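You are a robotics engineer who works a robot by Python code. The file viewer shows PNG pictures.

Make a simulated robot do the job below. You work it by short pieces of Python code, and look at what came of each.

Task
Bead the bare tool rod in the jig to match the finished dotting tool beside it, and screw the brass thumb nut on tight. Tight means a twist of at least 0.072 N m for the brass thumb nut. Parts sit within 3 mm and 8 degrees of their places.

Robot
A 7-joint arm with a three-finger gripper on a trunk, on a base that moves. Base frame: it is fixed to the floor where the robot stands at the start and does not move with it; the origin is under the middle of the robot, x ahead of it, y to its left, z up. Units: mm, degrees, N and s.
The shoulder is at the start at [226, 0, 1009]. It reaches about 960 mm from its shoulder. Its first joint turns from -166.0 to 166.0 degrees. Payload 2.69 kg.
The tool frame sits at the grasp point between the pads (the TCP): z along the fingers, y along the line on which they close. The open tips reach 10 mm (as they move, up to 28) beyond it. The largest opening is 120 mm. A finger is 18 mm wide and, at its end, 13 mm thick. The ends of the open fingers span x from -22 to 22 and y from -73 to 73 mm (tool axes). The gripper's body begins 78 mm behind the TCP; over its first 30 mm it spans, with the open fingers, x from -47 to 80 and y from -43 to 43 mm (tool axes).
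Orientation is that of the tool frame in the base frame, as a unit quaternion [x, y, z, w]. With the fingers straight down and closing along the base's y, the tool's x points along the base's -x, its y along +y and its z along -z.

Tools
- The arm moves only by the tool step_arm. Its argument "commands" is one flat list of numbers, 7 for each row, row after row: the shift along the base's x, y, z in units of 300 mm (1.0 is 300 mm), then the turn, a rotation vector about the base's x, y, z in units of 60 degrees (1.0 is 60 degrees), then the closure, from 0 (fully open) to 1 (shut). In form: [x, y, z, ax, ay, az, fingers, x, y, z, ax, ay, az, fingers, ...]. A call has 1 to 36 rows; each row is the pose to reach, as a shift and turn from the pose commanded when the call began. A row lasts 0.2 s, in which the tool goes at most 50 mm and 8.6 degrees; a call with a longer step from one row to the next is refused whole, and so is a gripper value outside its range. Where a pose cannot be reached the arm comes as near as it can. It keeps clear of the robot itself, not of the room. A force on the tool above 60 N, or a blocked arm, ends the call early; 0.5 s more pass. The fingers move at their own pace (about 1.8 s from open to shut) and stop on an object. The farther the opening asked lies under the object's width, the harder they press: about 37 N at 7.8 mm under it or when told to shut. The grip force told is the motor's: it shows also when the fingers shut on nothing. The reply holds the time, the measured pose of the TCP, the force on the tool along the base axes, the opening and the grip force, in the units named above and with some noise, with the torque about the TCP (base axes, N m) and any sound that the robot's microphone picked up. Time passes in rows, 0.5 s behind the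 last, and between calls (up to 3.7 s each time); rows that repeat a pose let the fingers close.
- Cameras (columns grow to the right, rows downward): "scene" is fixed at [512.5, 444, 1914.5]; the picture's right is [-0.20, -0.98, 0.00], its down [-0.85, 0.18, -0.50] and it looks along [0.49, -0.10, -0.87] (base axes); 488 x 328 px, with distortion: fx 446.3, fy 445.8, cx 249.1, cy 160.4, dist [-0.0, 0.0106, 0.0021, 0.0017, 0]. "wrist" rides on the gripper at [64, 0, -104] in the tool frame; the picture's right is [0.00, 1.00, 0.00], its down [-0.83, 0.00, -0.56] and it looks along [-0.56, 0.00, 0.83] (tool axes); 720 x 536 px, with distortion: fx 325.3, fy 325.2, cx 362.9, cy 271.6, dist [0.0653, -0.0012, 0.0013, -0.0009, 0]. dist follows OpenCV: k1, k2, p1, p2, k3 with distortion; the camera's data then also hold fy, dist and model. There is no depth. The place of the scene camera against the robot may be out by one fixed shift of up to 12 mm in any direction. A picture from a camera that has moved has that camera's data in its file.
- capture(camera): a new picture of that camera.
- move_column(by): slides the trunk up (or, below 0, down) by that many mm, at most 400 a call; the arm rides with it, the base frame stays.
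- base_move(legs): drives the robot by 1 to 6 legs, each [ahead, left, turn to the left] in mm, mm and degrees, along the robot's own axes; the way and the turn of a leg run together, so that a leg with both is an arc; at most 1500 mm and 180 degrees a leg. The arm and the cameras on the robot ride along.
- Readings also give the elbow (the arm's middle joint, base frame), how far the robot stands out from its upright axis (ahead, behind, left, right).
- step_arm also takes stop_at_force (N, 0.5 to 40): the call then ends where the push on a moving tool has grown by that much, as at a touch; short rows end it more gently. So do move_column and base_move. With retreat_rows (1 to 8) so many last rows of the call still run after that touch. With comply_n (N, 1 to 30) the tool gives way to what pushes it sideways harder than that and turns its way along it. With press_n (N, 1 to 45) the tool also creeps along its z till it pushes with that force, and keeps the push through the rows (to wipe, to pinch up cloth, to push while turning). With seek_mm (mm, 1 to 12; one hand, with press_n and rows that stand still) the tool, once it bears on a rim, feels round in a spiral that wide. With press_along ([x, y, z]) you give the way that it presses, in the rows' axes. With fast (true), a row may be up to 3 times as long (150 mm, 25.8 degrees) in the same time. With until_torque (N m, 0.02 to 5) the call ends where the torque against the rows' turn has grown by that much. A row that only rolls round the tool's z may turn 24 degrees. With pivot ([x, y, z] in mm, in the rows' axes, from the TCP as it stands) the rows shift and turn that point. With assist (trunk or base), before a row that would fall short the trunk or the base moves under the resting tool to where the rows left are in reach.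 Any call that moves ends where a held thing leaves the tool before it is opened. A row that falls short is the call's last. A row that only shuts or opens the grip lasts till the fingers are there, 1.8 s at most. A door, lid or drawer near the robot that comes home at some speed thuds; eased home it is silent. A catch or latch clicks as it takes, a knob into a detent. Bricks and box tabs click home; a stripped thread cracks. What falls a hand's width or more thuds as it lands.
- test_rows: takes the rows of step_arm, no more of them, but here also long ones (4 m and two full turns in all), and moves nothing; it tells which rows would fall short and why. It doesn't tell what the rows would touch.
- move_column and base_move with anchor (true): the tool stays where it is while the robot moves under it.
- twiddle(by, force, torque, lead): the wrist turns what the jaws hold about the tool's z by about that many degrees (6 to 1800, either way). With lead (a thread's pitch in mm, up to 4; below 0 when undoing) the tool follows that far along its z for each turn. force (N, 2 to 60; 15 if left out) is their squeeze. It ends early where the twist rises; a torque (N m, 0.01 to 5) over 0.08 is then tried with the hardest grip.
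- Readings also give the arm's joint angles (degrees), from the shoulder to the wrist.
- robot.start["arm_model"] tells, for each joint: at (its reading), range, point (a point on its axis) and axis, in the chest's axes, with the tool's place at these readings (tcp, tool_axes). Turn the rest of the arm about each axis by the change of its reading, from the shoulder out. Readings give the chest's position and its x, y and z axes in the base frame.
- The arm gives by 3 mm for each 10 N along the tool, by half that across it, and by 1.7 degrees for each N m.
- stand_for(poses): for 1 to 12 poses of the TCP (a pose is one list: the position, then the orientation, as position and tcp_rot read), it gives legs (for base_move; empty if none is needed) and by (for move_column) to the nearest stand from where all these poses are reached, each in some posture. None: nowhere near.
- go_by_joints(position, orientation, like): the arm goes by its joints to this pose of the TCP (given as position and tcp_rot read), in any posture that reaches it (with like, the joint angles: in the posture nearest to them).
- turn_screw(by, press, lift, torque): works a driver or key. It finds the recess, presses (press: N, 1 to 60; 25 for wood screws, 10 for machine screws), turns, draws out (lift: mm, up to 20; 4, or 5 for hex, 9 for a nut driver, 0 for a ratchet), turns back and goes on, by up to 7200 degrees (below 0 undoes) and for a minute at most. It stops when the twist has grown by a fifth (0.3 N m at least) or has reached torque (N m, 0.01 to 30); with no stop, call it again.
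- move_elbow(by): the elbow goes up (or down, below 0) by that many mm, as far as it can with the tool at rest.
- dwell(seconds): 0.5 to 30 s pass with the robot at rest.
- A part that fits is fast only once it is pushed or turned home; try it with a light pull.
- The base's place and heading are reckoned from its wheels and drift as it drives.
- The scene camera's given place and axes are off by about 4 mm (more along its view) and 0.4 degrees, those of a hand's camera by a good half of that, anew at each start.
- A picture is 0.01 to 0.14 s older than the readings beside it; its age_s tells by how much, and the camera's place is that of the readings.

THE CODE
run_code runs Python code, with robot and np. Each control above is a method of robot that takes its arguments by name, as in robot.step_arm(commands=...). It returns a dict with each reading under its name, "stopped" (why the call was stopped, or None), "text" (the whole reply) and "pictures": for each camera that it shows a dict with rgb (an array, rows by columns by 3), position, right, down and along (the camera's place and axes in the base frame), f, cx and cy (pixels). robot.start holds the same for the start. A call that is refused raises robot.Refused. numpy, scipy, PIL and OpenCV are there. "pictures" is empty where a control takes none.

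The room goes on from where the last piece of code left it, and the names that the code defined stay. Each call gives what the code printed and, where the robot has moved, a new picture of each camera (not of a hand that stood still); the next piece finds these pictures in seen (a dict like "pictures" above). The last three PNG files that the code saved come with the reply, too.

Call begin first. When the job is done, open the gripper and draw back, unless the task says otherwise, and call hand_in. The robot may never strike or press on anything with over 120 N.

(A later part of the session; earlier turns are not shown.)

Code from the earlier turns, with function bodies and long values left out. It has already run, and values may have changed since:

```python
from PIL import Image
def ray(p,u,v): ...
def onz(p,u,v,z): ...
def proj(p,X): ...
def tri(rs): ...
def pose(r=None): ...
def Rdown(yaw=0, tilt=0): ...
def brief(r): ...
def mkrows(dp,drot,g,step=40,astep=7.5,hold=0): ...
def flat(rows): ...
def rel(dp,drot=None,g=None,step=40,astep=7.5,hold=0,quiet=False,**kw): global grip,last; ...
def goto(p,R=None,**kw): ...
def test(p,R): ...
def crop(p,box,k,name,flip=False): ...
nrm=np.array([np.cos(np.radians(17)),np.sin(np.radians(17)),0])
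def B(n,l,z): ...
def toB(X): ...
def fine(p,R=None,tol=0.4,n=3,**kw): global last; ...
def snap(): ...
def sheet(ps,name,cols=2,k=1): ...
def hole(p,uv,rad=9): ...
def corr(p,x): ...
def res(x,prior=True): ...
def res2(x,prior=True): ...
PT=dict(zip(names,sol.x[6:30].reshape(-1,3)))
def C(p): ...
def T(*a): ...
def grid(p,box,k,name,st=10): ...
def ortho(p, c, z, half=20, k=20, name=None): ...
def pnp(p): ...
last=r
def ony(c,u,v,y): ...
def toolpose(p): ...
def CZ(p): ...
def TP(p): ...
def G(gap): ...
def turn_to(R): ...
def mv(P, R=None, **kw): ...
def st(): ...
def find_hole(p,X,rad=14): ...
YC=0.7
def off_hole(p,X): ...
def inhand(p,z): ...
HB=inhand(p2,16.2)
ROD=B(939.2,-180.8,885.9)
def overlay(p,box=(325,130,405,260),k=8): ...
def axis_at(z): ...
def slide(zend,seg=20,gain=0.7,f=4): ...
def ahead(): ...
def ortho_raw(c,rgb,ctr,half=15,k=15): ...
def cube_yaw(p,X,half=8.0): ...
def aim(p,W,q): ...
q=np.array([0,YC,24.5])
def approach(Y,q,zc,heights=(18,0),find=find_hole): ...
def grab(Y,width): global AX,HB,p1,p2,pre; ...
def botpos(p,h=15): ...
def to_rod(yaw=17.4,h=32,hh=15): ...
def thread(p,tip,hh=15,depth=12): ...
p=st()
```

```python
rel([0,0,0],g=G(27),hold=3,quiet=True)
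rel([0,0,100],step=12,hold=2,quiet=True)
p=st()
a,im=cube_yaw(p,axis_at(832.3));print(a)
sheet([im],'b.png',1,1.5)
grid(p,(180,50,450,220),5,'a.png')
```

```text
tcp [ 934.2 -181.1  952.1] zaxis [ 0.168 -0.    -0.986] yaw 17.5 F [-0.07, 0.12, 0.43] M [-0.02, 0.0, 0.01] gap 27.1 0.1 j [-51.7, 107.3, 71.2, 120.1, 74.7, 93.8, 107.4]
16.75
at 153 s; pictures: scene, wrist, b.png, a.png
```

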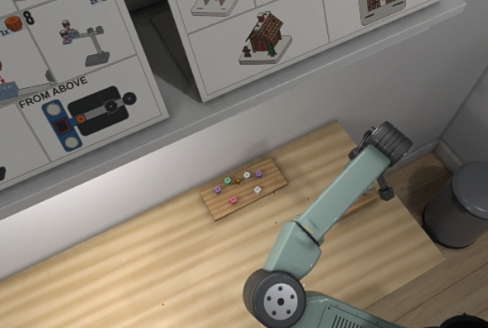

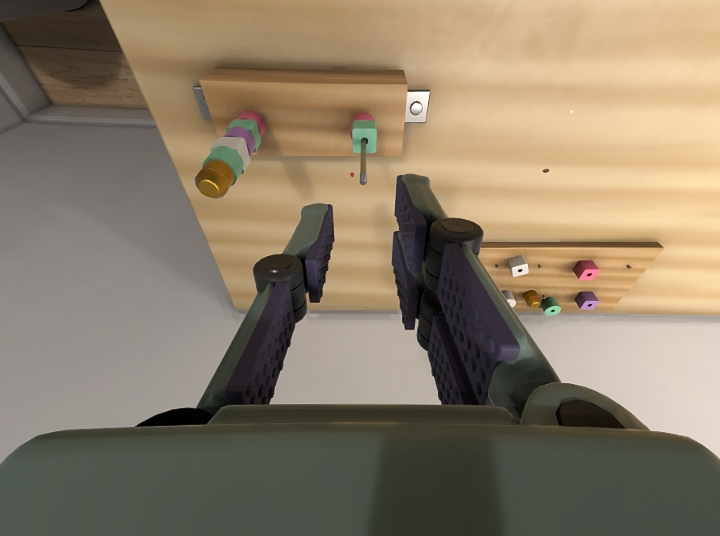

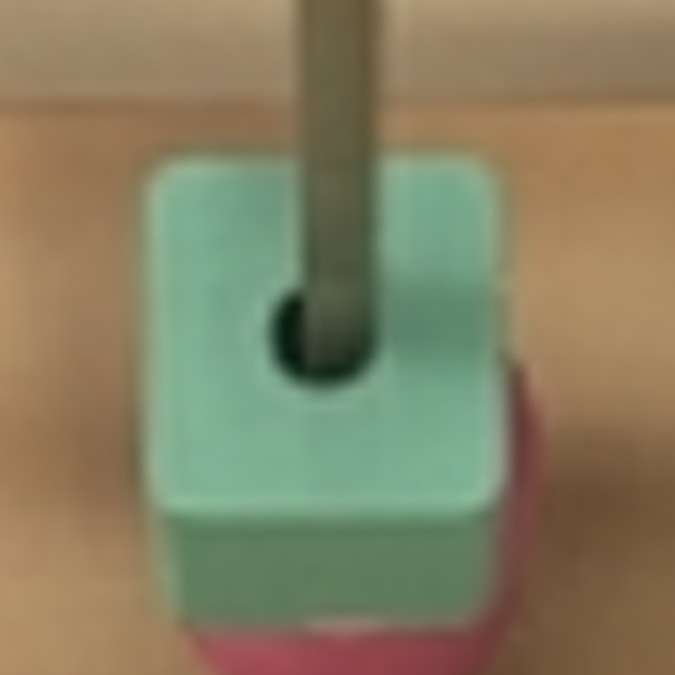

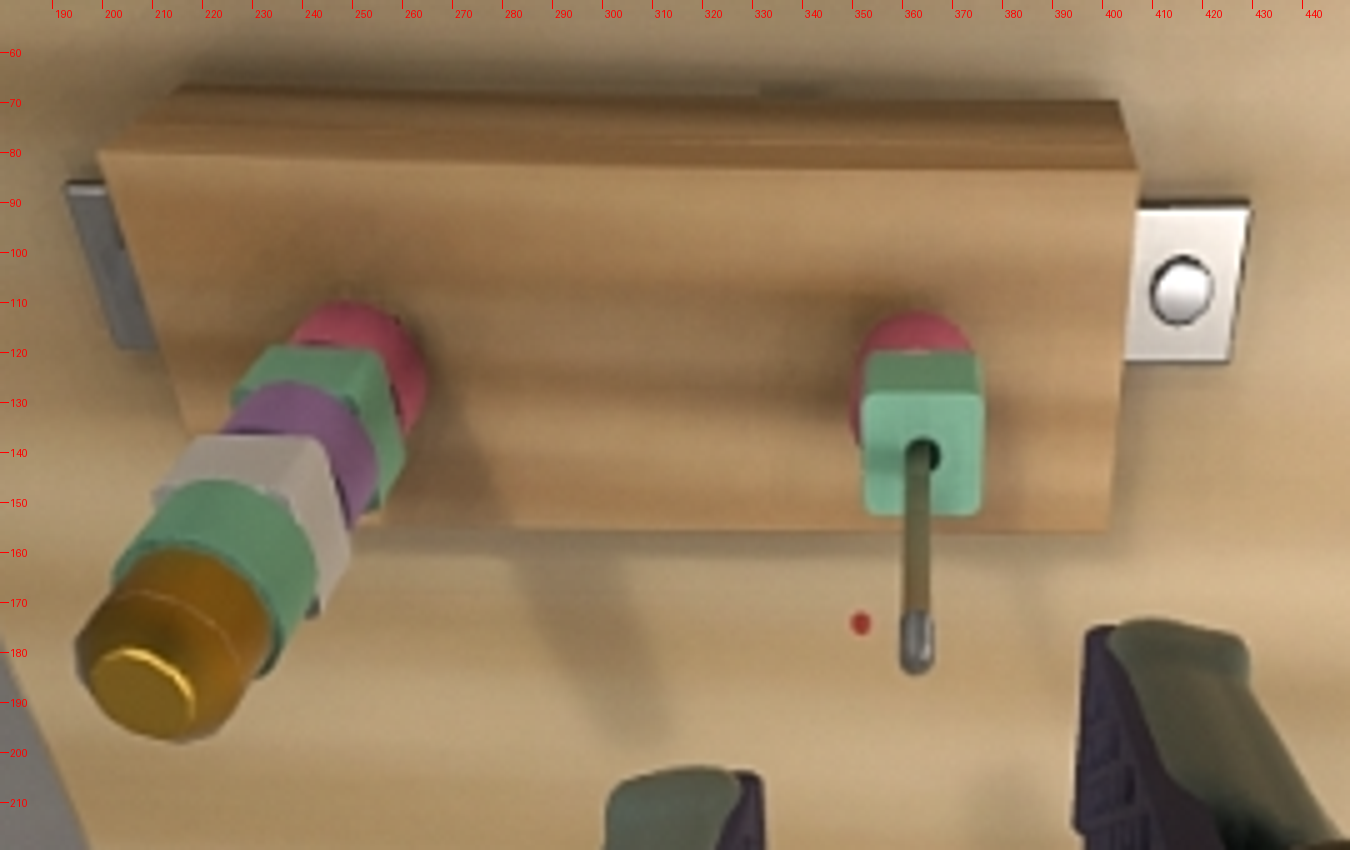

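```python
Rg=Rdown(107,0)
mv(B(1090,-36,900),Rdown(62,0),g=G(28),hold=0)
mv(B(1110,-36,850),Rg)
W=PT['purpR'].copy();W[2]=780
mv(W-Rg.apply(q)+[0,0,35],Rg,stop_at_force=4)
p=st();Y=find_hole(p,PT['purpR']);print(toB(Y),'ahead',ahead())
Y=approach(Y,q,780,heights=(19,))
p=snap();grid(p,(280,150,450,300),5,'a.png')
```

```text
tcp [1140.1  -35.8  838.7] zaxis [ 0.005  0.001 -1.   ] yaw -253.0 F [0.02, 0.12, 0.05] M [-0.02, -0.02, -0.03] gap 27.4 0.0 j [-42.0, 99.5, 93.0, 72.3, 80.2, 89.8, 59.8]
[1139.60308049  -36.5382289   787.01285147] ahead 1188.6005132214686
tcp [1140.2  -38.5  824.4] zaxis [ 0.004  0.001 -1.   ] yaw -253.1 F [0.1, 0.59, -0.43] M [-0.02, 0.02, -0.01] gap 27.4 0.0 j [-42.1, 98.6, 93.8, 73.1, 80.9, 88.7, 59.3]
19 left [-0.9 -1.1 19.9] ahead 1188
at 160 s; pictures: scene, wrist, a.png
```

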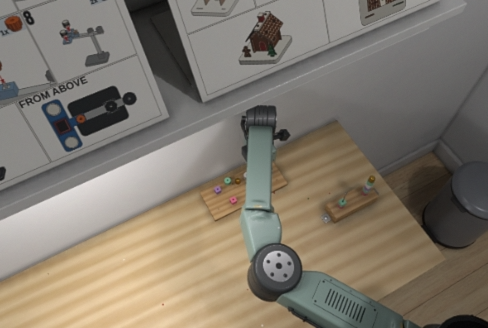

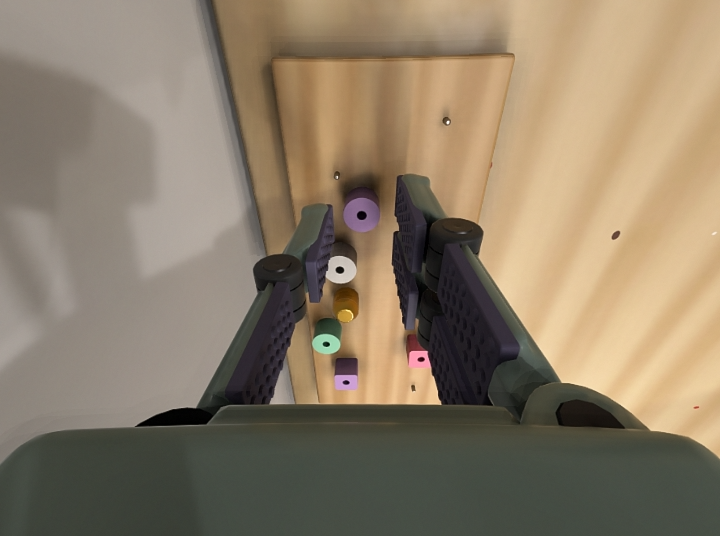

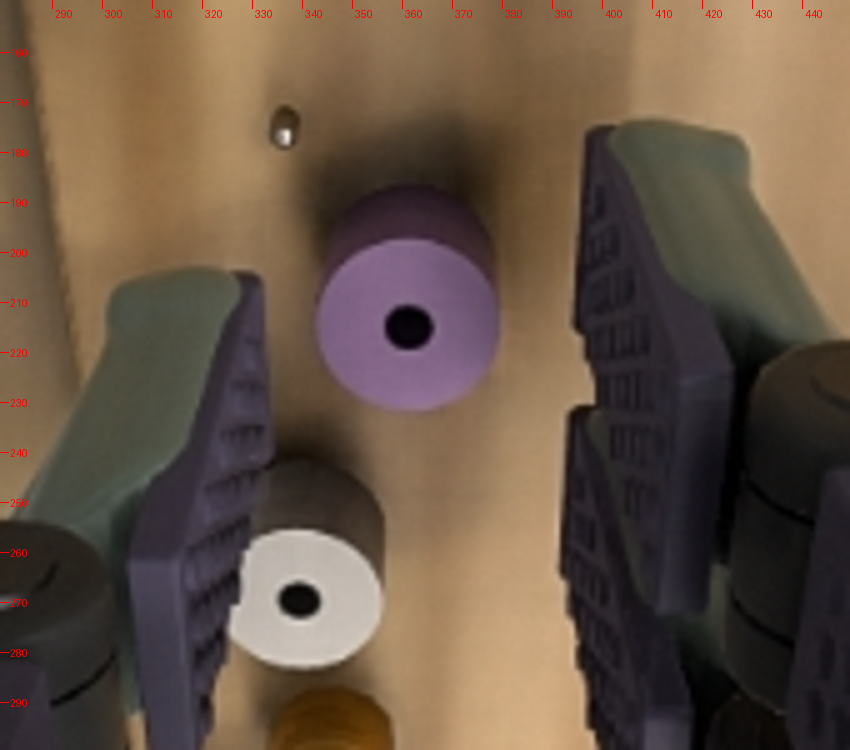

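```python
Y=approach(Y,q,780,heights=(0,))
if Y is not None: grab(Y,18)
```

```text
tcp [1141.2  -36.4  803.9] zaxis [ 0.006  0.001 -1.   ] yaw -253.0 F [-0.22, -0.07, -0.34] M [0.0, 0.01, -0.02] gap 27.5 0.1 j [-42.0, 97.0, 94.9, 72.9, 82.0, 87.2, 59.5]
0 left [ 0.5  0.5 -0.6] ahead 1189
tcp [1141.3  -36.3  803.9] zaxis [ 0.006  0.001 -1.   ] yaw -253.0 F [-0.13, -0.06, 0.01] M [0.01, 0.04, 0.0] gap 17.8 28.0 j [-42.0, 97.0, 94.9, 72.9, 82.0, 87.2, 59.5]
tcp [1140.2  -36.8  829.1] zaxis [ 0.005  0.001 -1.   ] yaw -253.1 F [0.25, 0.06, 0.4] M [-0.04, 0.02, -0.01] gap 17.8 27.5 j [-42.0, 98.9, 93.6, 72.5, 80.6, 89.1, 59.7]
before [ 0.5  1.2 16.9] held [ 0.6  1.3 16.9] axis [0.001 0.    1.   ]
at 165 s; pictures: scene, wrist, a.png
```

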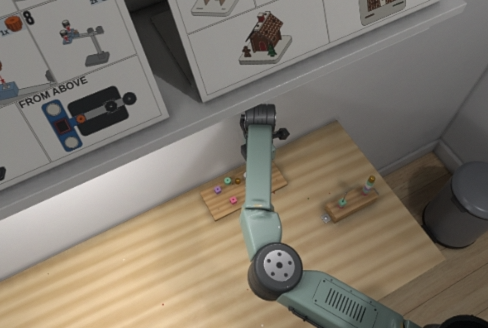

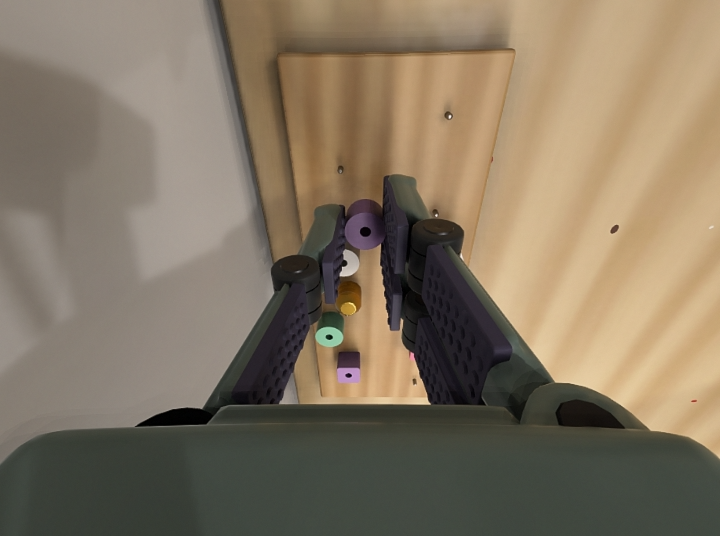

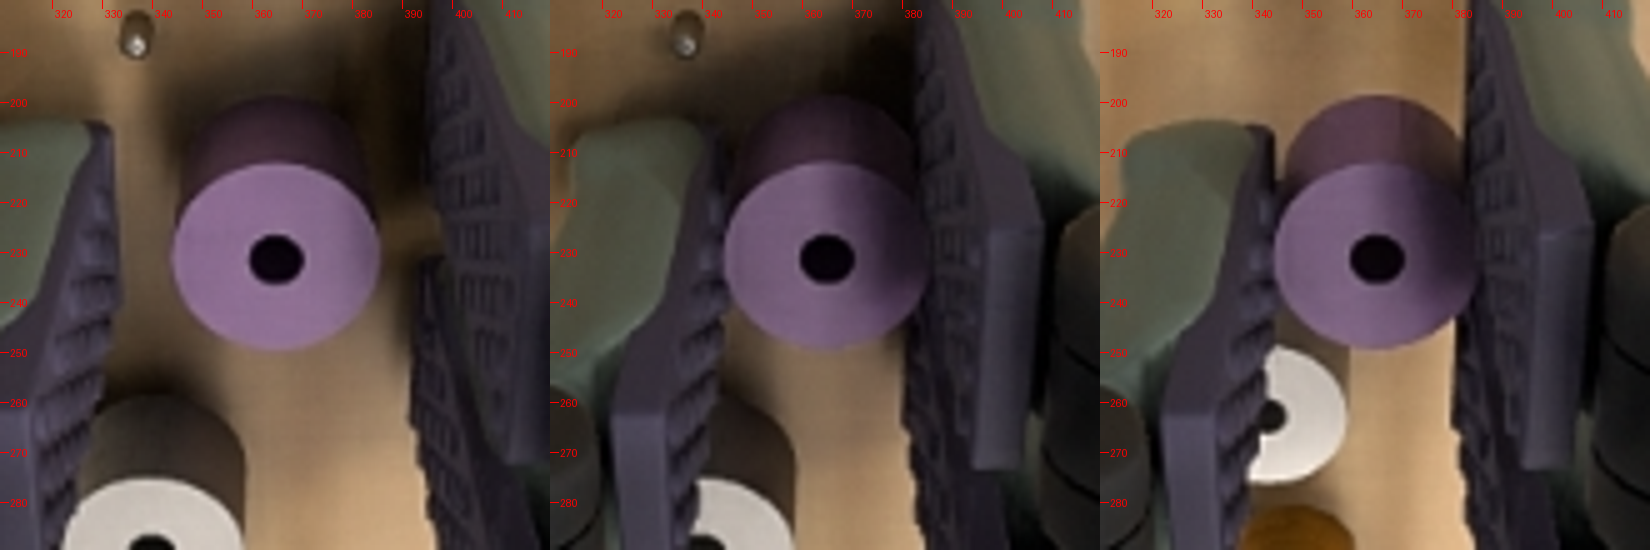

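```python
p=to_rod(h=35)
```

```text
tcp [ 939.8 -182.3  953.7] zaxis [ 0.002  0.001 -1.   ] yaw 17.2 F [0.11, -0.2, 0.13] M [0.02, 0.0, 0.03] gap 17.8 27.3 j [-46.8, 103.9, 71.7, 111.6, 70.1, 101.4, 110.6]
bottom [ 939.2 -180.9  921.8] pred tip [364.8 189.8] axis [ 0.001  0.001 -1.   ]
at 170 s; pictures: scene, wrist, a.png
```

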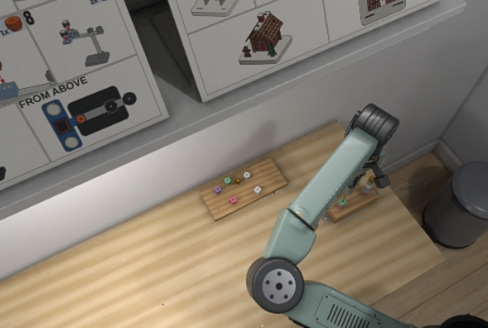

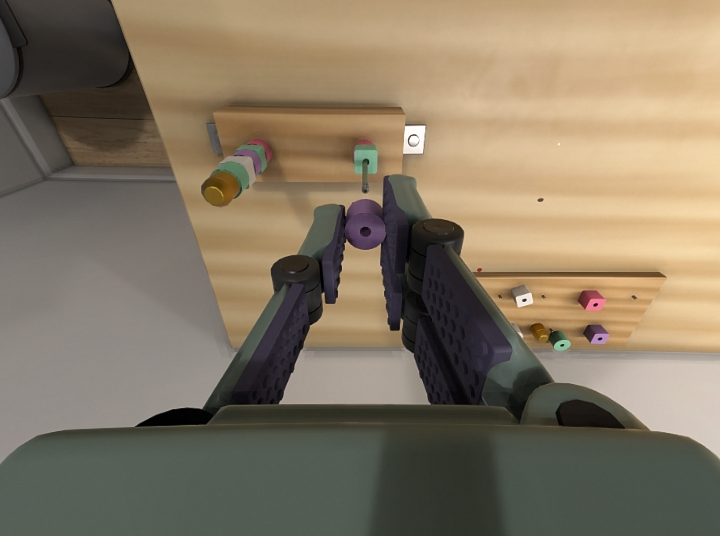

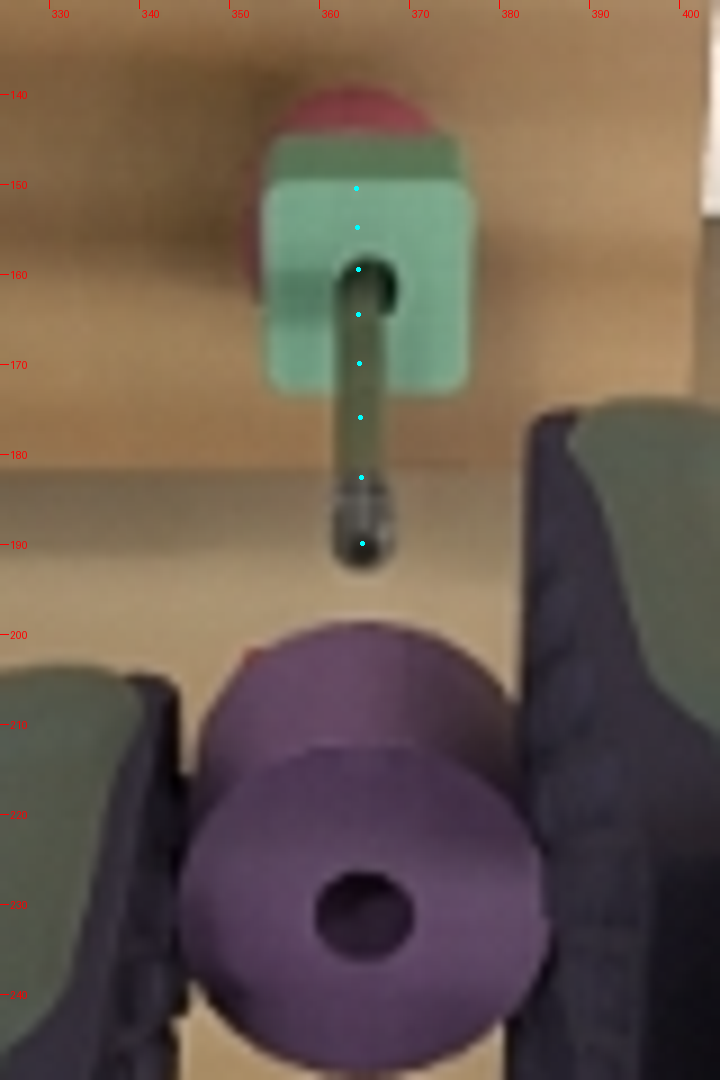

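```python
r=thread(p,(364.8,190.3))
if not r['stopped']:
    p=slide(836)
    r=rel([0,0,-6],step=0.8,stop_at_force=2.5,hold=2)
    p=st();print('bottom',toB(botpos(p)))
```

```text
tip [ 939.5 -180.8  885.9]
left [ 0.7  1.5 -1.9]
left [ 1.2  0.4 -3.2]
left [-0.4 -0.6 -2.2]
{'clock': 176.6, 'position': [951.9, 101.5, 909.9], 'tcp_rot': [-0.15, 0.989, 0.001, 0.0], 'force': [0.2, 0.3, -0.4], 'moment': [-0.01, -0.01, 0.03], 'finger_gap': 17.8, 'gripper_force': 27.4, 'stopped': None}
tcp [ 940.2 -181.6  910.1] zaxis [ 0.002  0.001 -1.   ] yaw 17.1 F [0.18, 0.06, -0.25] M [-0.01, -0.01, 0.03] gap 17.8 27.4 j [-47.4, 100.7, 75.9, 114.6, 74.3, 98.2, 110.0]
bottom [ 939.6 -180.2  878.2]
bottom [ 939.4 -181.5  857.5] [0.06, -0.12, 0.05] [-0.4, -0.9, 0.4] [-0.01, 0.05, 0.01] None
bottom [ 939.4 -180.8  836.9] [0.24, 0.18, -0.19] [0.3, 0.8, 0.1] [0.02, -0.01, -0.03] None
{'clock': 182.8, 'position': [951.2, 100.9, 864.1], 'tcp_rot': [-0.15, 0.989, 0.001, 0.0], 'force': [0.8, -1.2, 0.0], 'moment': [0.03, 0.0, 0.02], 'finger_gap': 17.8, 'gripper_force': 27.6, 'stopped': None}
tcp [ 938.4 -181.9  864.8] zaxis [ 0.001  0.002 -1.   ] yaw 17.2 F [0.33, -0.42, 0.09] M [0.03, 0.0, 0.02] gap 17.8 27.6 j [-47.7, 97.6, 80.7, 117.1, 79.0, 94.9, 109.2]
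bottom [ 937.80021471 -180.49029704  832.8338631 ]
at 183 s; pictures: scene, wrist, a.png
```

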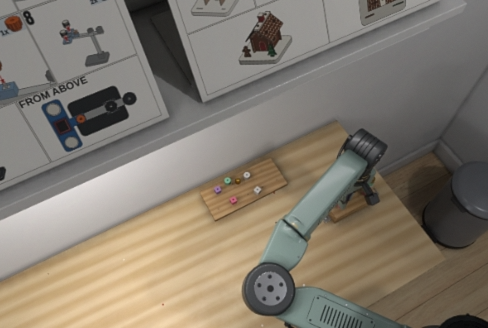

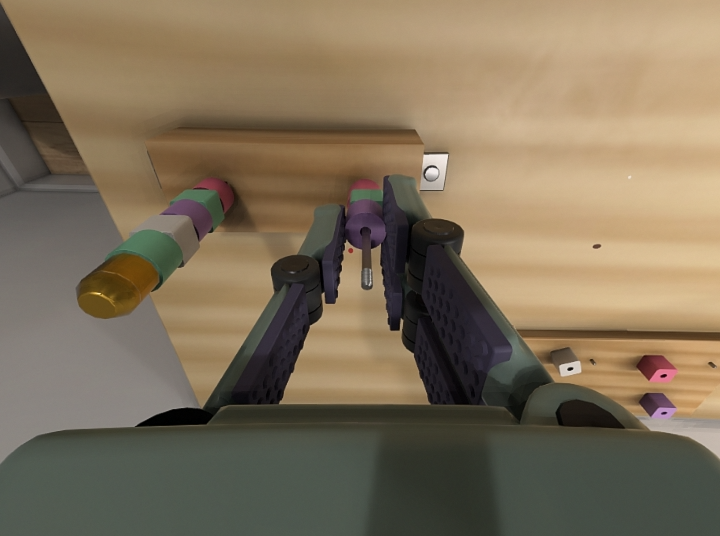

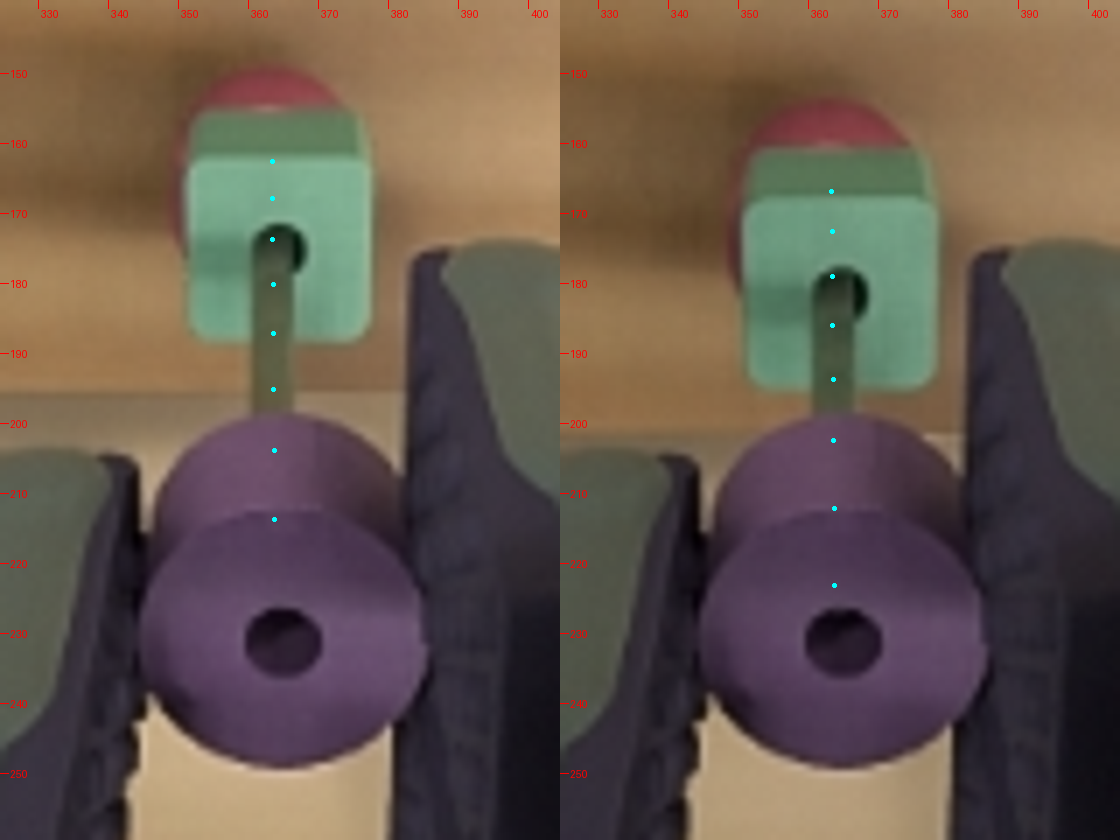

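```python
rel([0,0,0],g=G(28),hold=3,quiet=True)
rel([0,0,88],step=12,hold=2,quiet=True)
p=st();grid(p,(180,80,450,230),4,'b.png')
Rg=Rdown(131.5,0)
mv(B(1060,-30,920),Rdown(75,0),g=G(26),hold=0)
W=PT['whiteC'].copy();W[2]=780
mv(W-Rg.apply(q)+[0,0,40],Rg)
p=st();Y=find_hole(p,PT['whiteC']);print(toB(Y),'ahead',ahead())
a,im=cube_yaw(p,Y);print(a+90);sheet([im],'a.png',1,1.5)
```

```text
tcp [ 938.8 -183.4  950.2] zaxis [ 0.     0.001 -1.   ] yaw 17.2 F [-0.33, -0.09, 0.16] M [0.01, 0.0, -0.01] gap 27.1 0.0 j [-46.8, 103.7, 71.9, 111.8, 70.3, 101.2, 110.5]
tcp [1096.5  -10.4  845.6] zaxis [-0.003  0.006 -1.   ] yaw -228.3 F [0.43, 0.05, -0.11] M [-0.02, -0.04, 0.01] gap 26.0 0.1 j [-50.5, 100.3, 91.1, 83.0, 79.7, 90.5, 32.6]
[1095.63512877   -9.76842688  787.09759556] ahead 1146.5712760509964
130.75
at 190 s; pictures: scene, wrist, b.png, a.png
```

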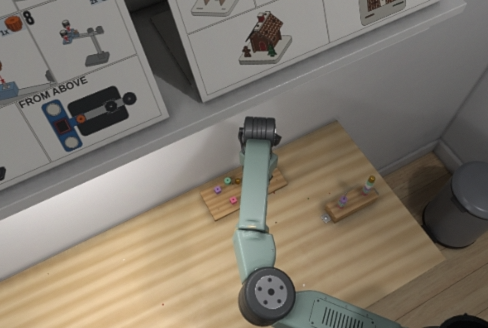

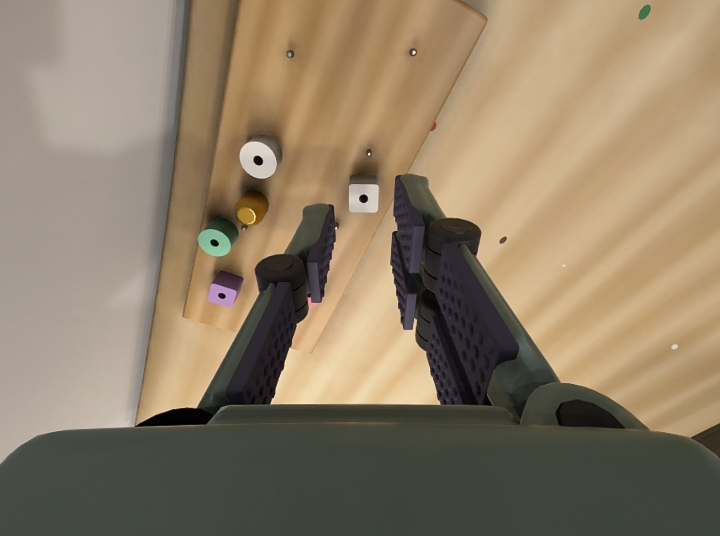

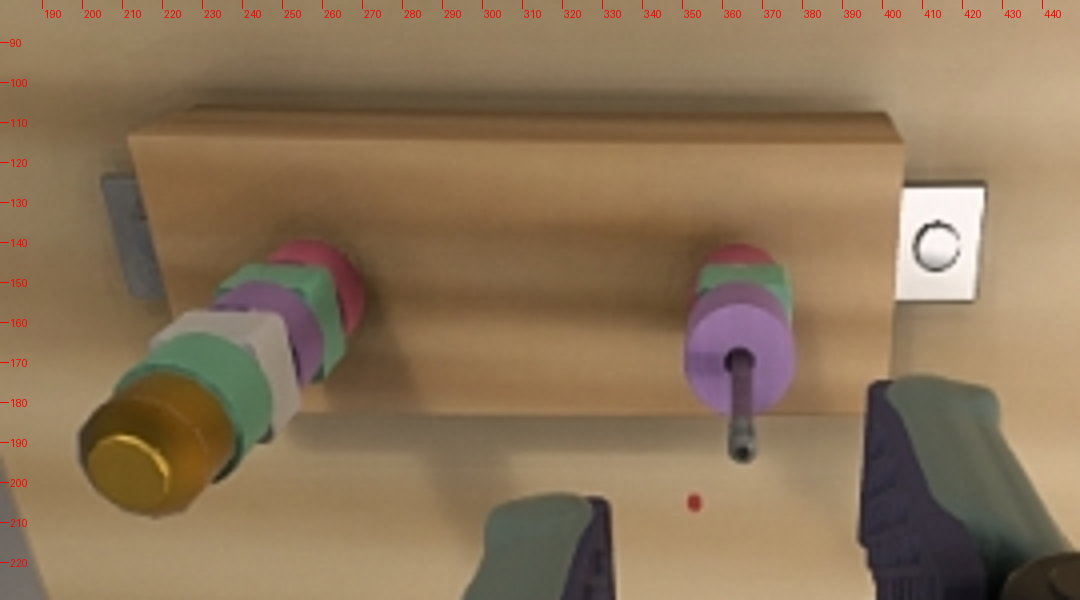

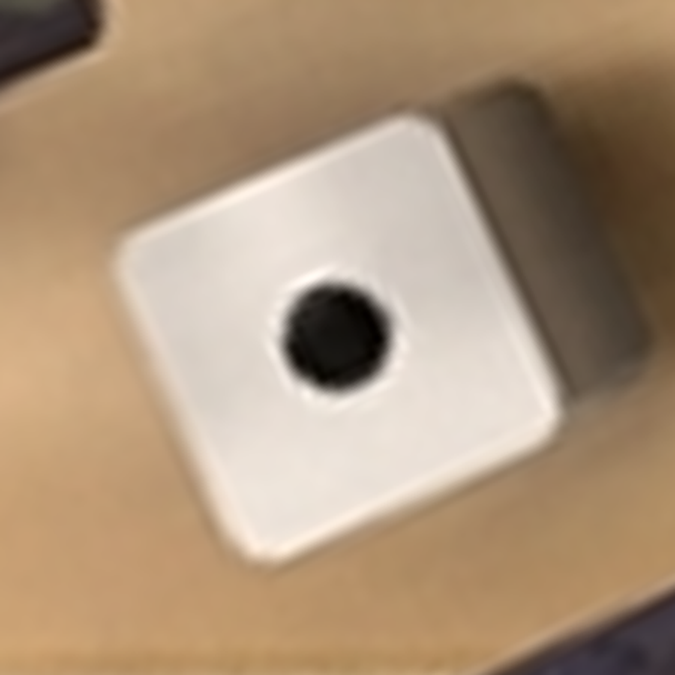

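```python
Y=approach(Y,q,780.5,heights=(19,0))
if Y is not None:
    grab(Y,16)
    Image.open('a.png').save('b.png')
    if 14<last['finger_gap']<17: p=to_rod(h=35)
```

```text
tcp [1096.3   -7.7  823. ] zaxis [-0.001  0.003 -1.   ] yaw -228.4 F [0.13, -0.41, -0.11] M [-0.03, 0.01, 0.01] gap 26.0 0.0 j [-50.8, 98.8, 92.4, 83.8, 81.0, 88.8, 32.5]
19 left [ 2.  -0.2 18. ] ahead 1146
tcp [1096.5  -10.5  806. ] zaxis [-0.003  0.003 -1.   ] yaw -228.4 F [0.46, 0.22, 0.21] M [0.0, -0.03, -0.01] gap 26.0 0.1 j [-50.5, 97.5, 93.7, 84.0, 82.2, 87.4, 32.1]
0 left [-1.4 -0.2  1. ] ahead 1147
tcp [1096.5  -10.5  806.1] zaxis [-0.003  0.003 -1.   ] yaw -228.4 F [-0.11, -0.07, -0.02] M [0.01, 0.04, 0.0] gap 15.9 32.8 j [-50.5, 97.5, 93.7, 84.0, 82.2, 87.4, 32.1]
tcp [1096.4  -10.3  831.6] zaxis [-0.003  0.005 -1.   ] yaw -228.3 F [0.24, 0.07, 0.17] M [-0.01, 0.03, -0.01] gap 15.9 32.4 j [-50.4, 99.4, 92.0, 83.4, 80.5, 89.3, 32.4]
before [-1.4  0.5 18.9] held [-1.4  0.5 18.9] axis [0.004 0.    1.   ]
tcp [ 937.1 -181.6  954.5] zaxis [ 0.009  0.    -1.   ] yaw 17.5 F [-0.09, -0.11, 0.1] M [0.01, 0.01, -0.01] gap 15.9 32.9 j [-47.5, 104.8, 71.8, 112.3, 69.7, 100.3, 110.4]
bottom [ 938.7 -181.   920.6] pred tip [363.6 193.1] axis [ 0.006  0.    -1.   ]
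at 204 s; pictures: scene, wrist, b.png, a.png
```

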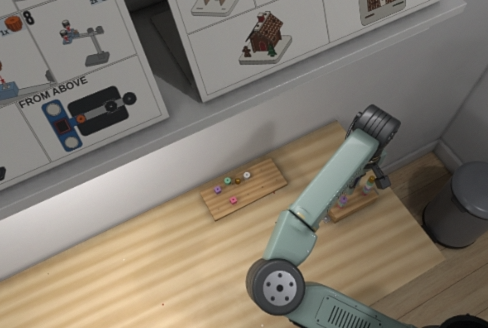

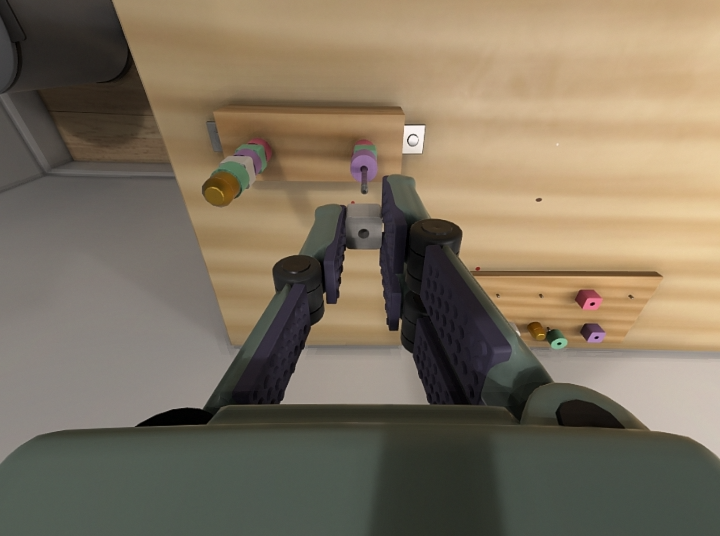

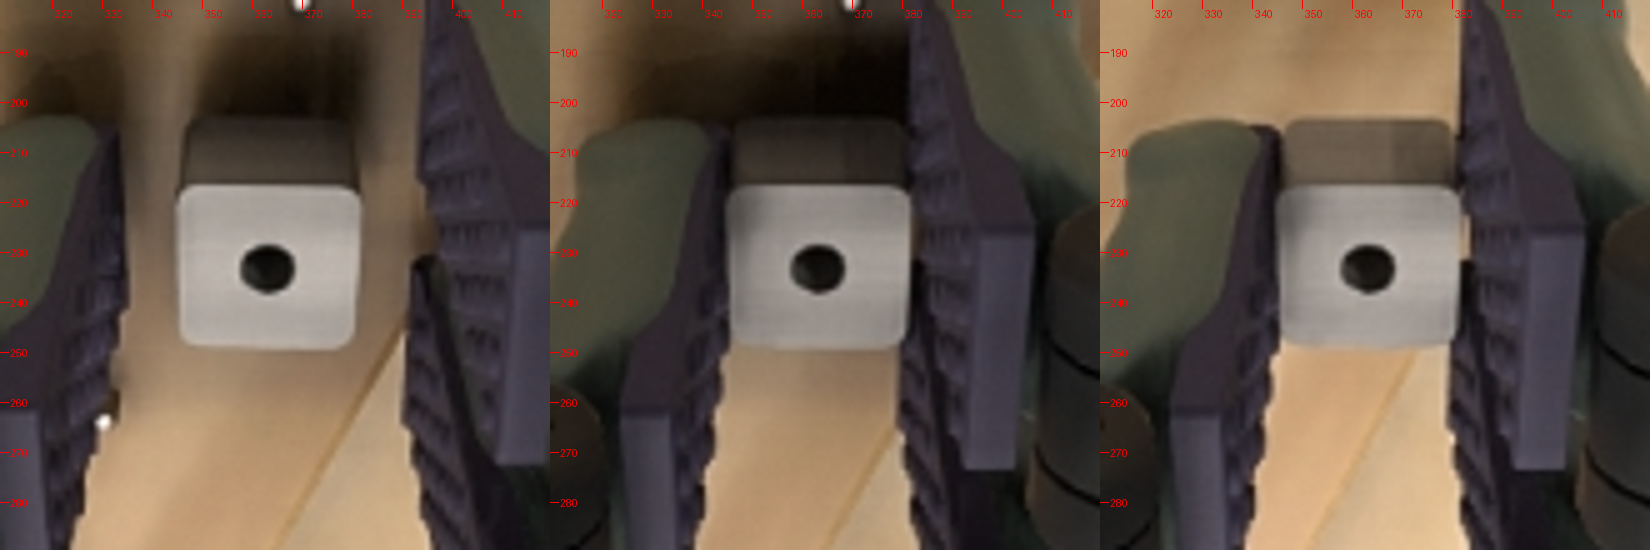

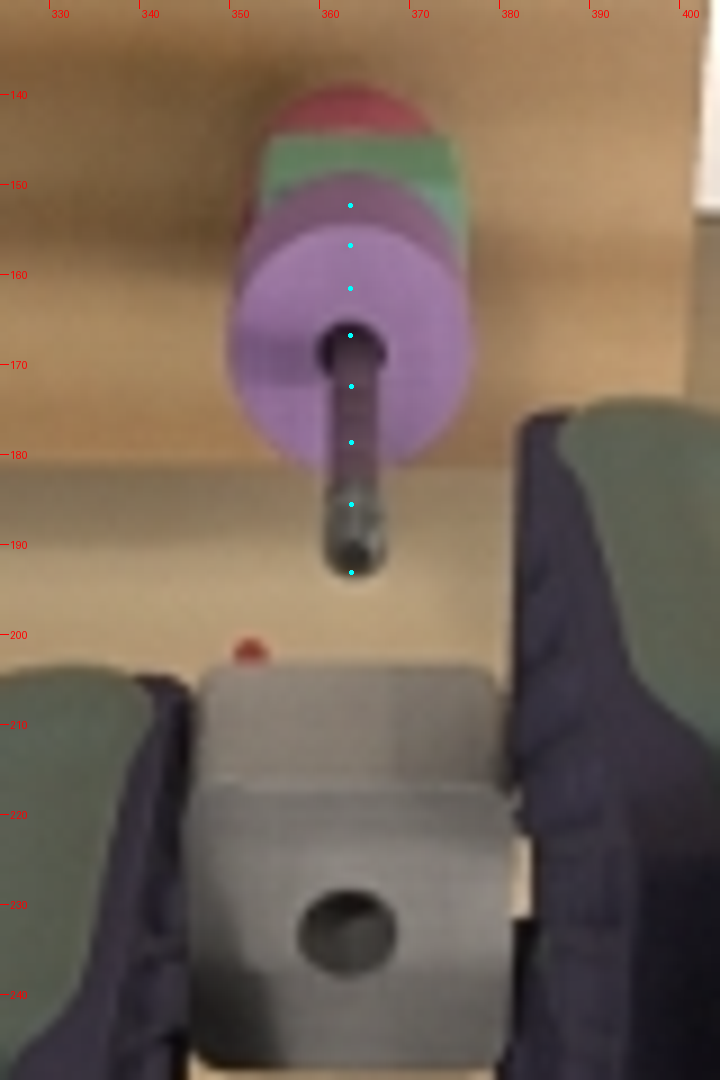

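```python
r=thread(p,(364.0,191.2))
if not r['stopped']:
    p=slide(850.5,seg=15)
    r=rel([0,0,-6],step=0.8,stop_at_force=2.5,hold=2)
    p=st();print('bottom',toB(botpos(p)))
```

```text
tip [ 938.1 -180.6  885.9]
left [ 0.1  0.3 -2.8]
{'clock': 208.9, 'position': [949.2, 101.0, 910.7], 'tcp_rot': [-0.152, 0.988, 0.001, 0.005], 'force': [0.9, 0.1, -1.0], 'moment': [0.0, 0.01, 0.0], 'finger_gap': 15.9, 'gripper_force': 32.3, 'stopped': None}
tcp [ 937.2 -181.1  911.6] zaxis [ 0.012  0.    -1.   ] yaw 17.5 F [0.06, -0.07, 0.0] M [0.0, 0.01, 0.0] gap 15.9 32.3 j [-48.2, 101.7, 75.9, 115.6, 73.8, 97.2, 109.4]
bottom [ 939.  -180.5  877.7]
bottom [ 938.4 -180.4  862.6] [0.53, -0.06, -0.26] [0.0, 0.3, -0.6] [0.0, -0.02, -0.01] None
bottom [ 937.7 -181.9  849.7] [-0.09, -0.04, -0.31] [-0.2, -1.0, 0.1] [-0.01, 0.01, -0.02] None
{'clock': 214.4, 'position': [948.8, 101.0, 880.0], 'tcp_rot': [-0.152, 0.988, 0.001, 0.005], 'force': [0.3, 0.5, 0.3], 'moment': [-0.01, 0.02, -0.02], 'finger_gap': 15.9, 'gripper_force': 32.7, 'stopped': "stopped in row 8: the force on the tool changed by as much as was asked; the commanded pose now lies on the row's line, as far along as the tool got"}
tcp [ 937.3 -181.9  880.1] zaxis [ 0.011  0.001 -1.   ] yaw 17.5 F [0.3, 0.5, 0.3] M [-0.01, 0.02, -0.02] gap 15.9 32.7 j [-48.3, 99.6, 79.2, 117.2, 77.0, 94.9, 108.9]
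bottom [ 938.96546574 -181.26907062  846.13799372]
at 214 s; pictures: scene, wrist, a.png
```

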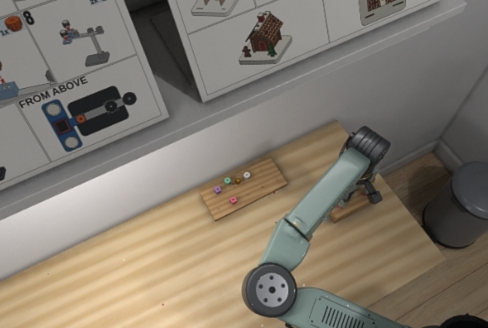

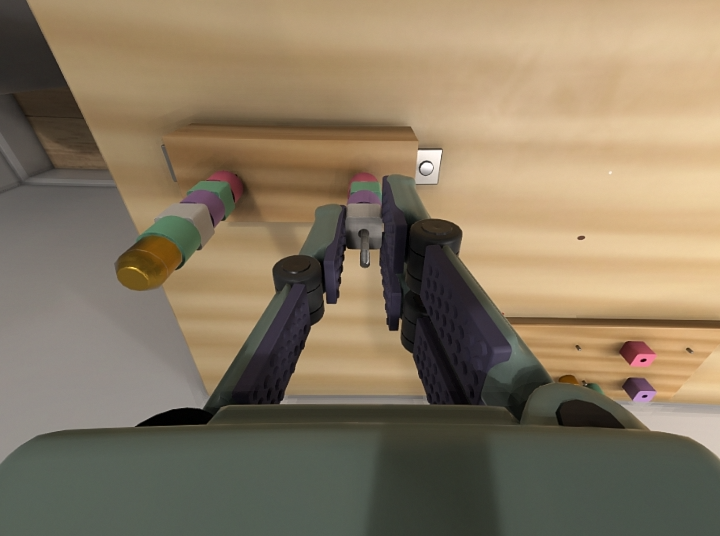

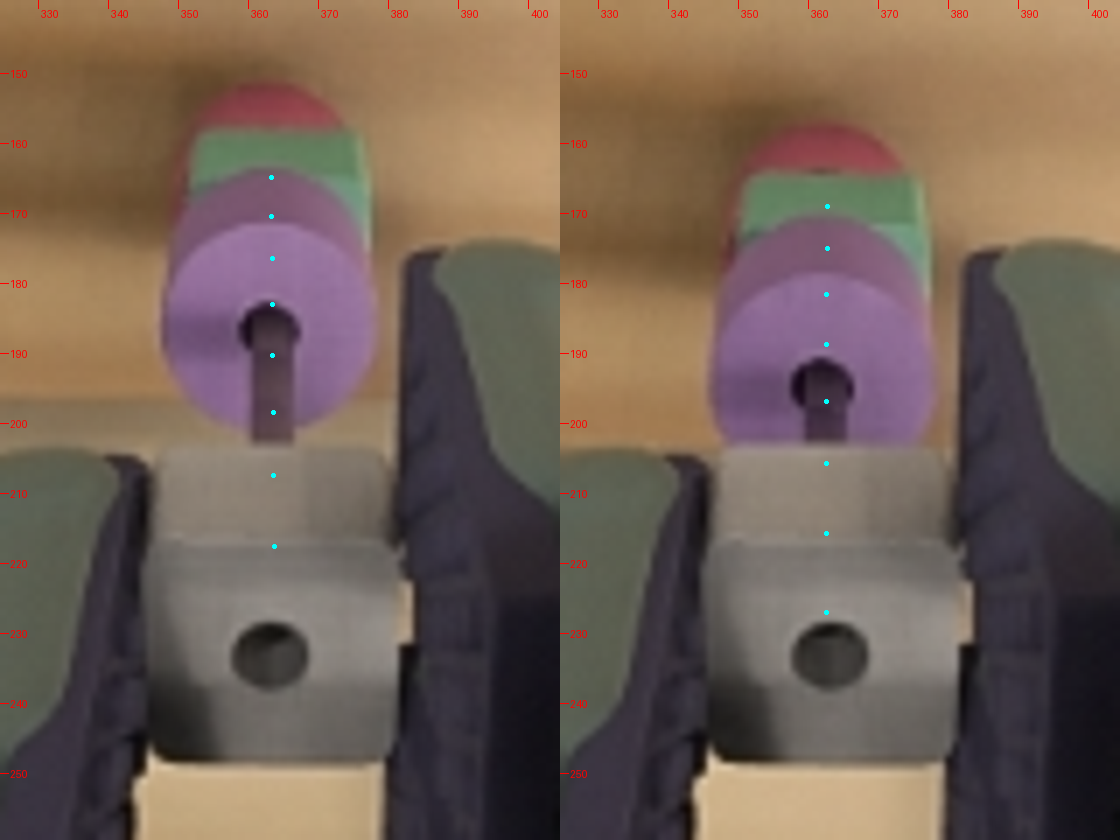

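```python
rel([0,0,0],g=G(27),hold=3,quiet=True)
rel([0,0,72],step=12,hold=2,quiet=True)
p=st();grid(p,(180,80,450,230),4,'b.png');print(cube_yaw(p,axis_at(862))[0])
Rg=Rdown(39,10)
mv(B(1090,30,910),Rg,g=G(25),hold=0)
W=PT['greenR'].copy();W[2]=782.2
mv(W-Rg.apply(q)+[-nrm[0]*6,-nrm[1]*6,38],Rg,stop_at_force=4)
p=st();Y=find_hole(p,PT['greenR']);print(toB(Y),'ahead',ahead())
Y=approach(Y,q,782.2,heights=(20,))
p=snap();grid(p,(270,140,470,300),5,'a.png')
```

```text
tcp [ 936.8 -182.2  952.1] zaxis [ 0.011 -0.001 -1.   ] yaw 17.5 F [0.13, 0.31, -0.12] M [0.0, 0.01, 0.02] gap 27.1 0.0 j [-47.6, 104.5, 71.9, 112.8, 69.9, 100.2, 110.0]
18.0
tcp [1154.    48.6  845.7] zaxis [ 0.163  0.061 -0.985] yaw 38.7 F [0.13, -0.09, -0.05] M [0.0, -0.01, 0.02] gap 24.5 0.0 j [-50.5, 95.2, 86.3, 75.6, 93.2, 87.9, 132.9]
[1162.12707404   51.50143264  787.01288578] ahead 1188.6005132214686
tcp [1157.9   51.4  823.9] zaxis [ 0.163  0.063 -0.985] yaw 38.7 F [0.2, 0.23, -0.23] M [0.02, -0.01, 0.0] gap 24.5 0.1 j [-50.3, 93.6, 87.6, 75.0, 94.4, 86.2, 133.3]
20 left [ 3.1 -2.  17.3] ahead 1192
at 226 s; pictures: scene, wrist, b.png, a.png
```

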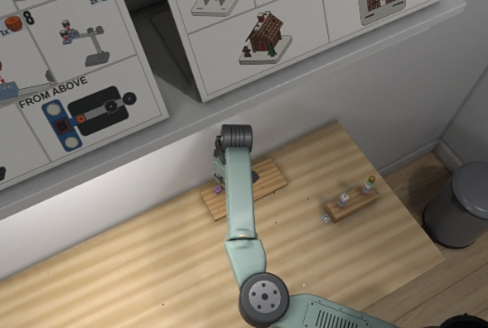

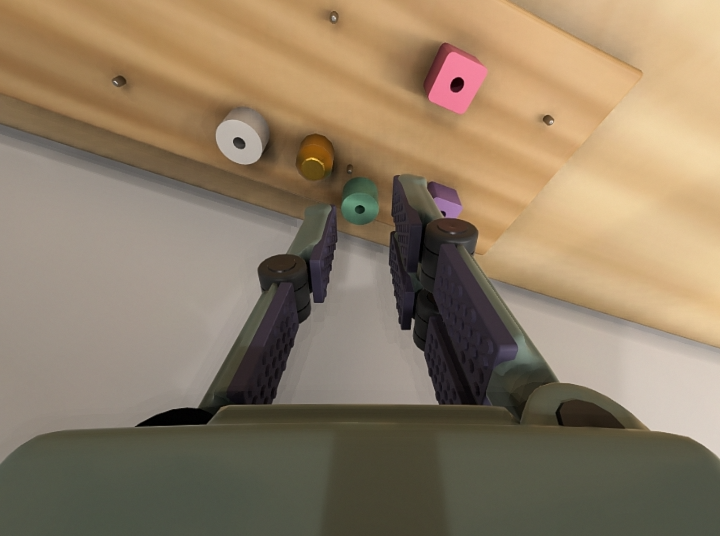

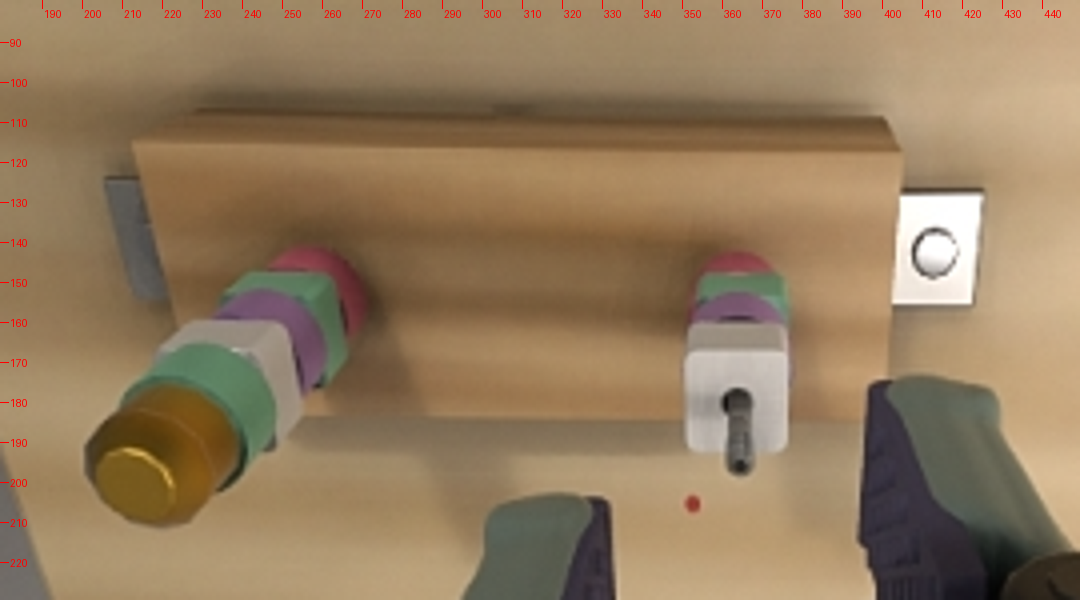

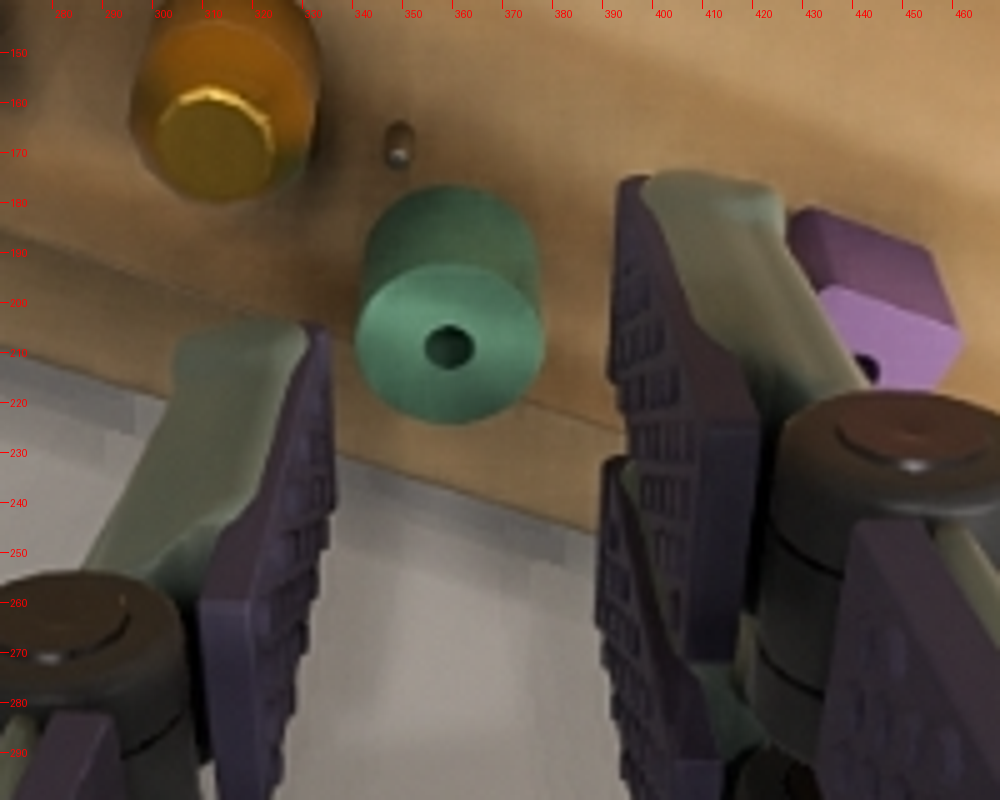

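```python
q2=np.array([0,YC+0.4,24.5])
Y=approach(Y,q2,782.2,heights=(17,8,0))
p=snap();grid(p,(270,140,470,300),5,'a.png')
```

```text
tcp [1158.3   48.5  822.3] zaxis [ 0.164  0.063 -0.984] yaw 38.7 F [0.0, 0.08, -0.42] M [0.03, 0.01, 0.01] gap 24.5 0.0 j [-50.0, 93.6, 87.7, 74.9, 94.4, 86.2, 133.0]
17 left [ 2.9  0.5 15.7] ahead 1193
tcp [1158.7   48.8  814.1] zaxis [ 0.164  0.061 -0.985] yaw 38.6 F [-0.01, -0.05, -0.16] M [0.0, 0.03, 0.01] gap 24.5 0.0 j [-50.2, 93.0, 88.2, 75.3, 94.8, 85.5, 132.8]
not found
at 228 s; pictures: scene, wrist, a.png
```

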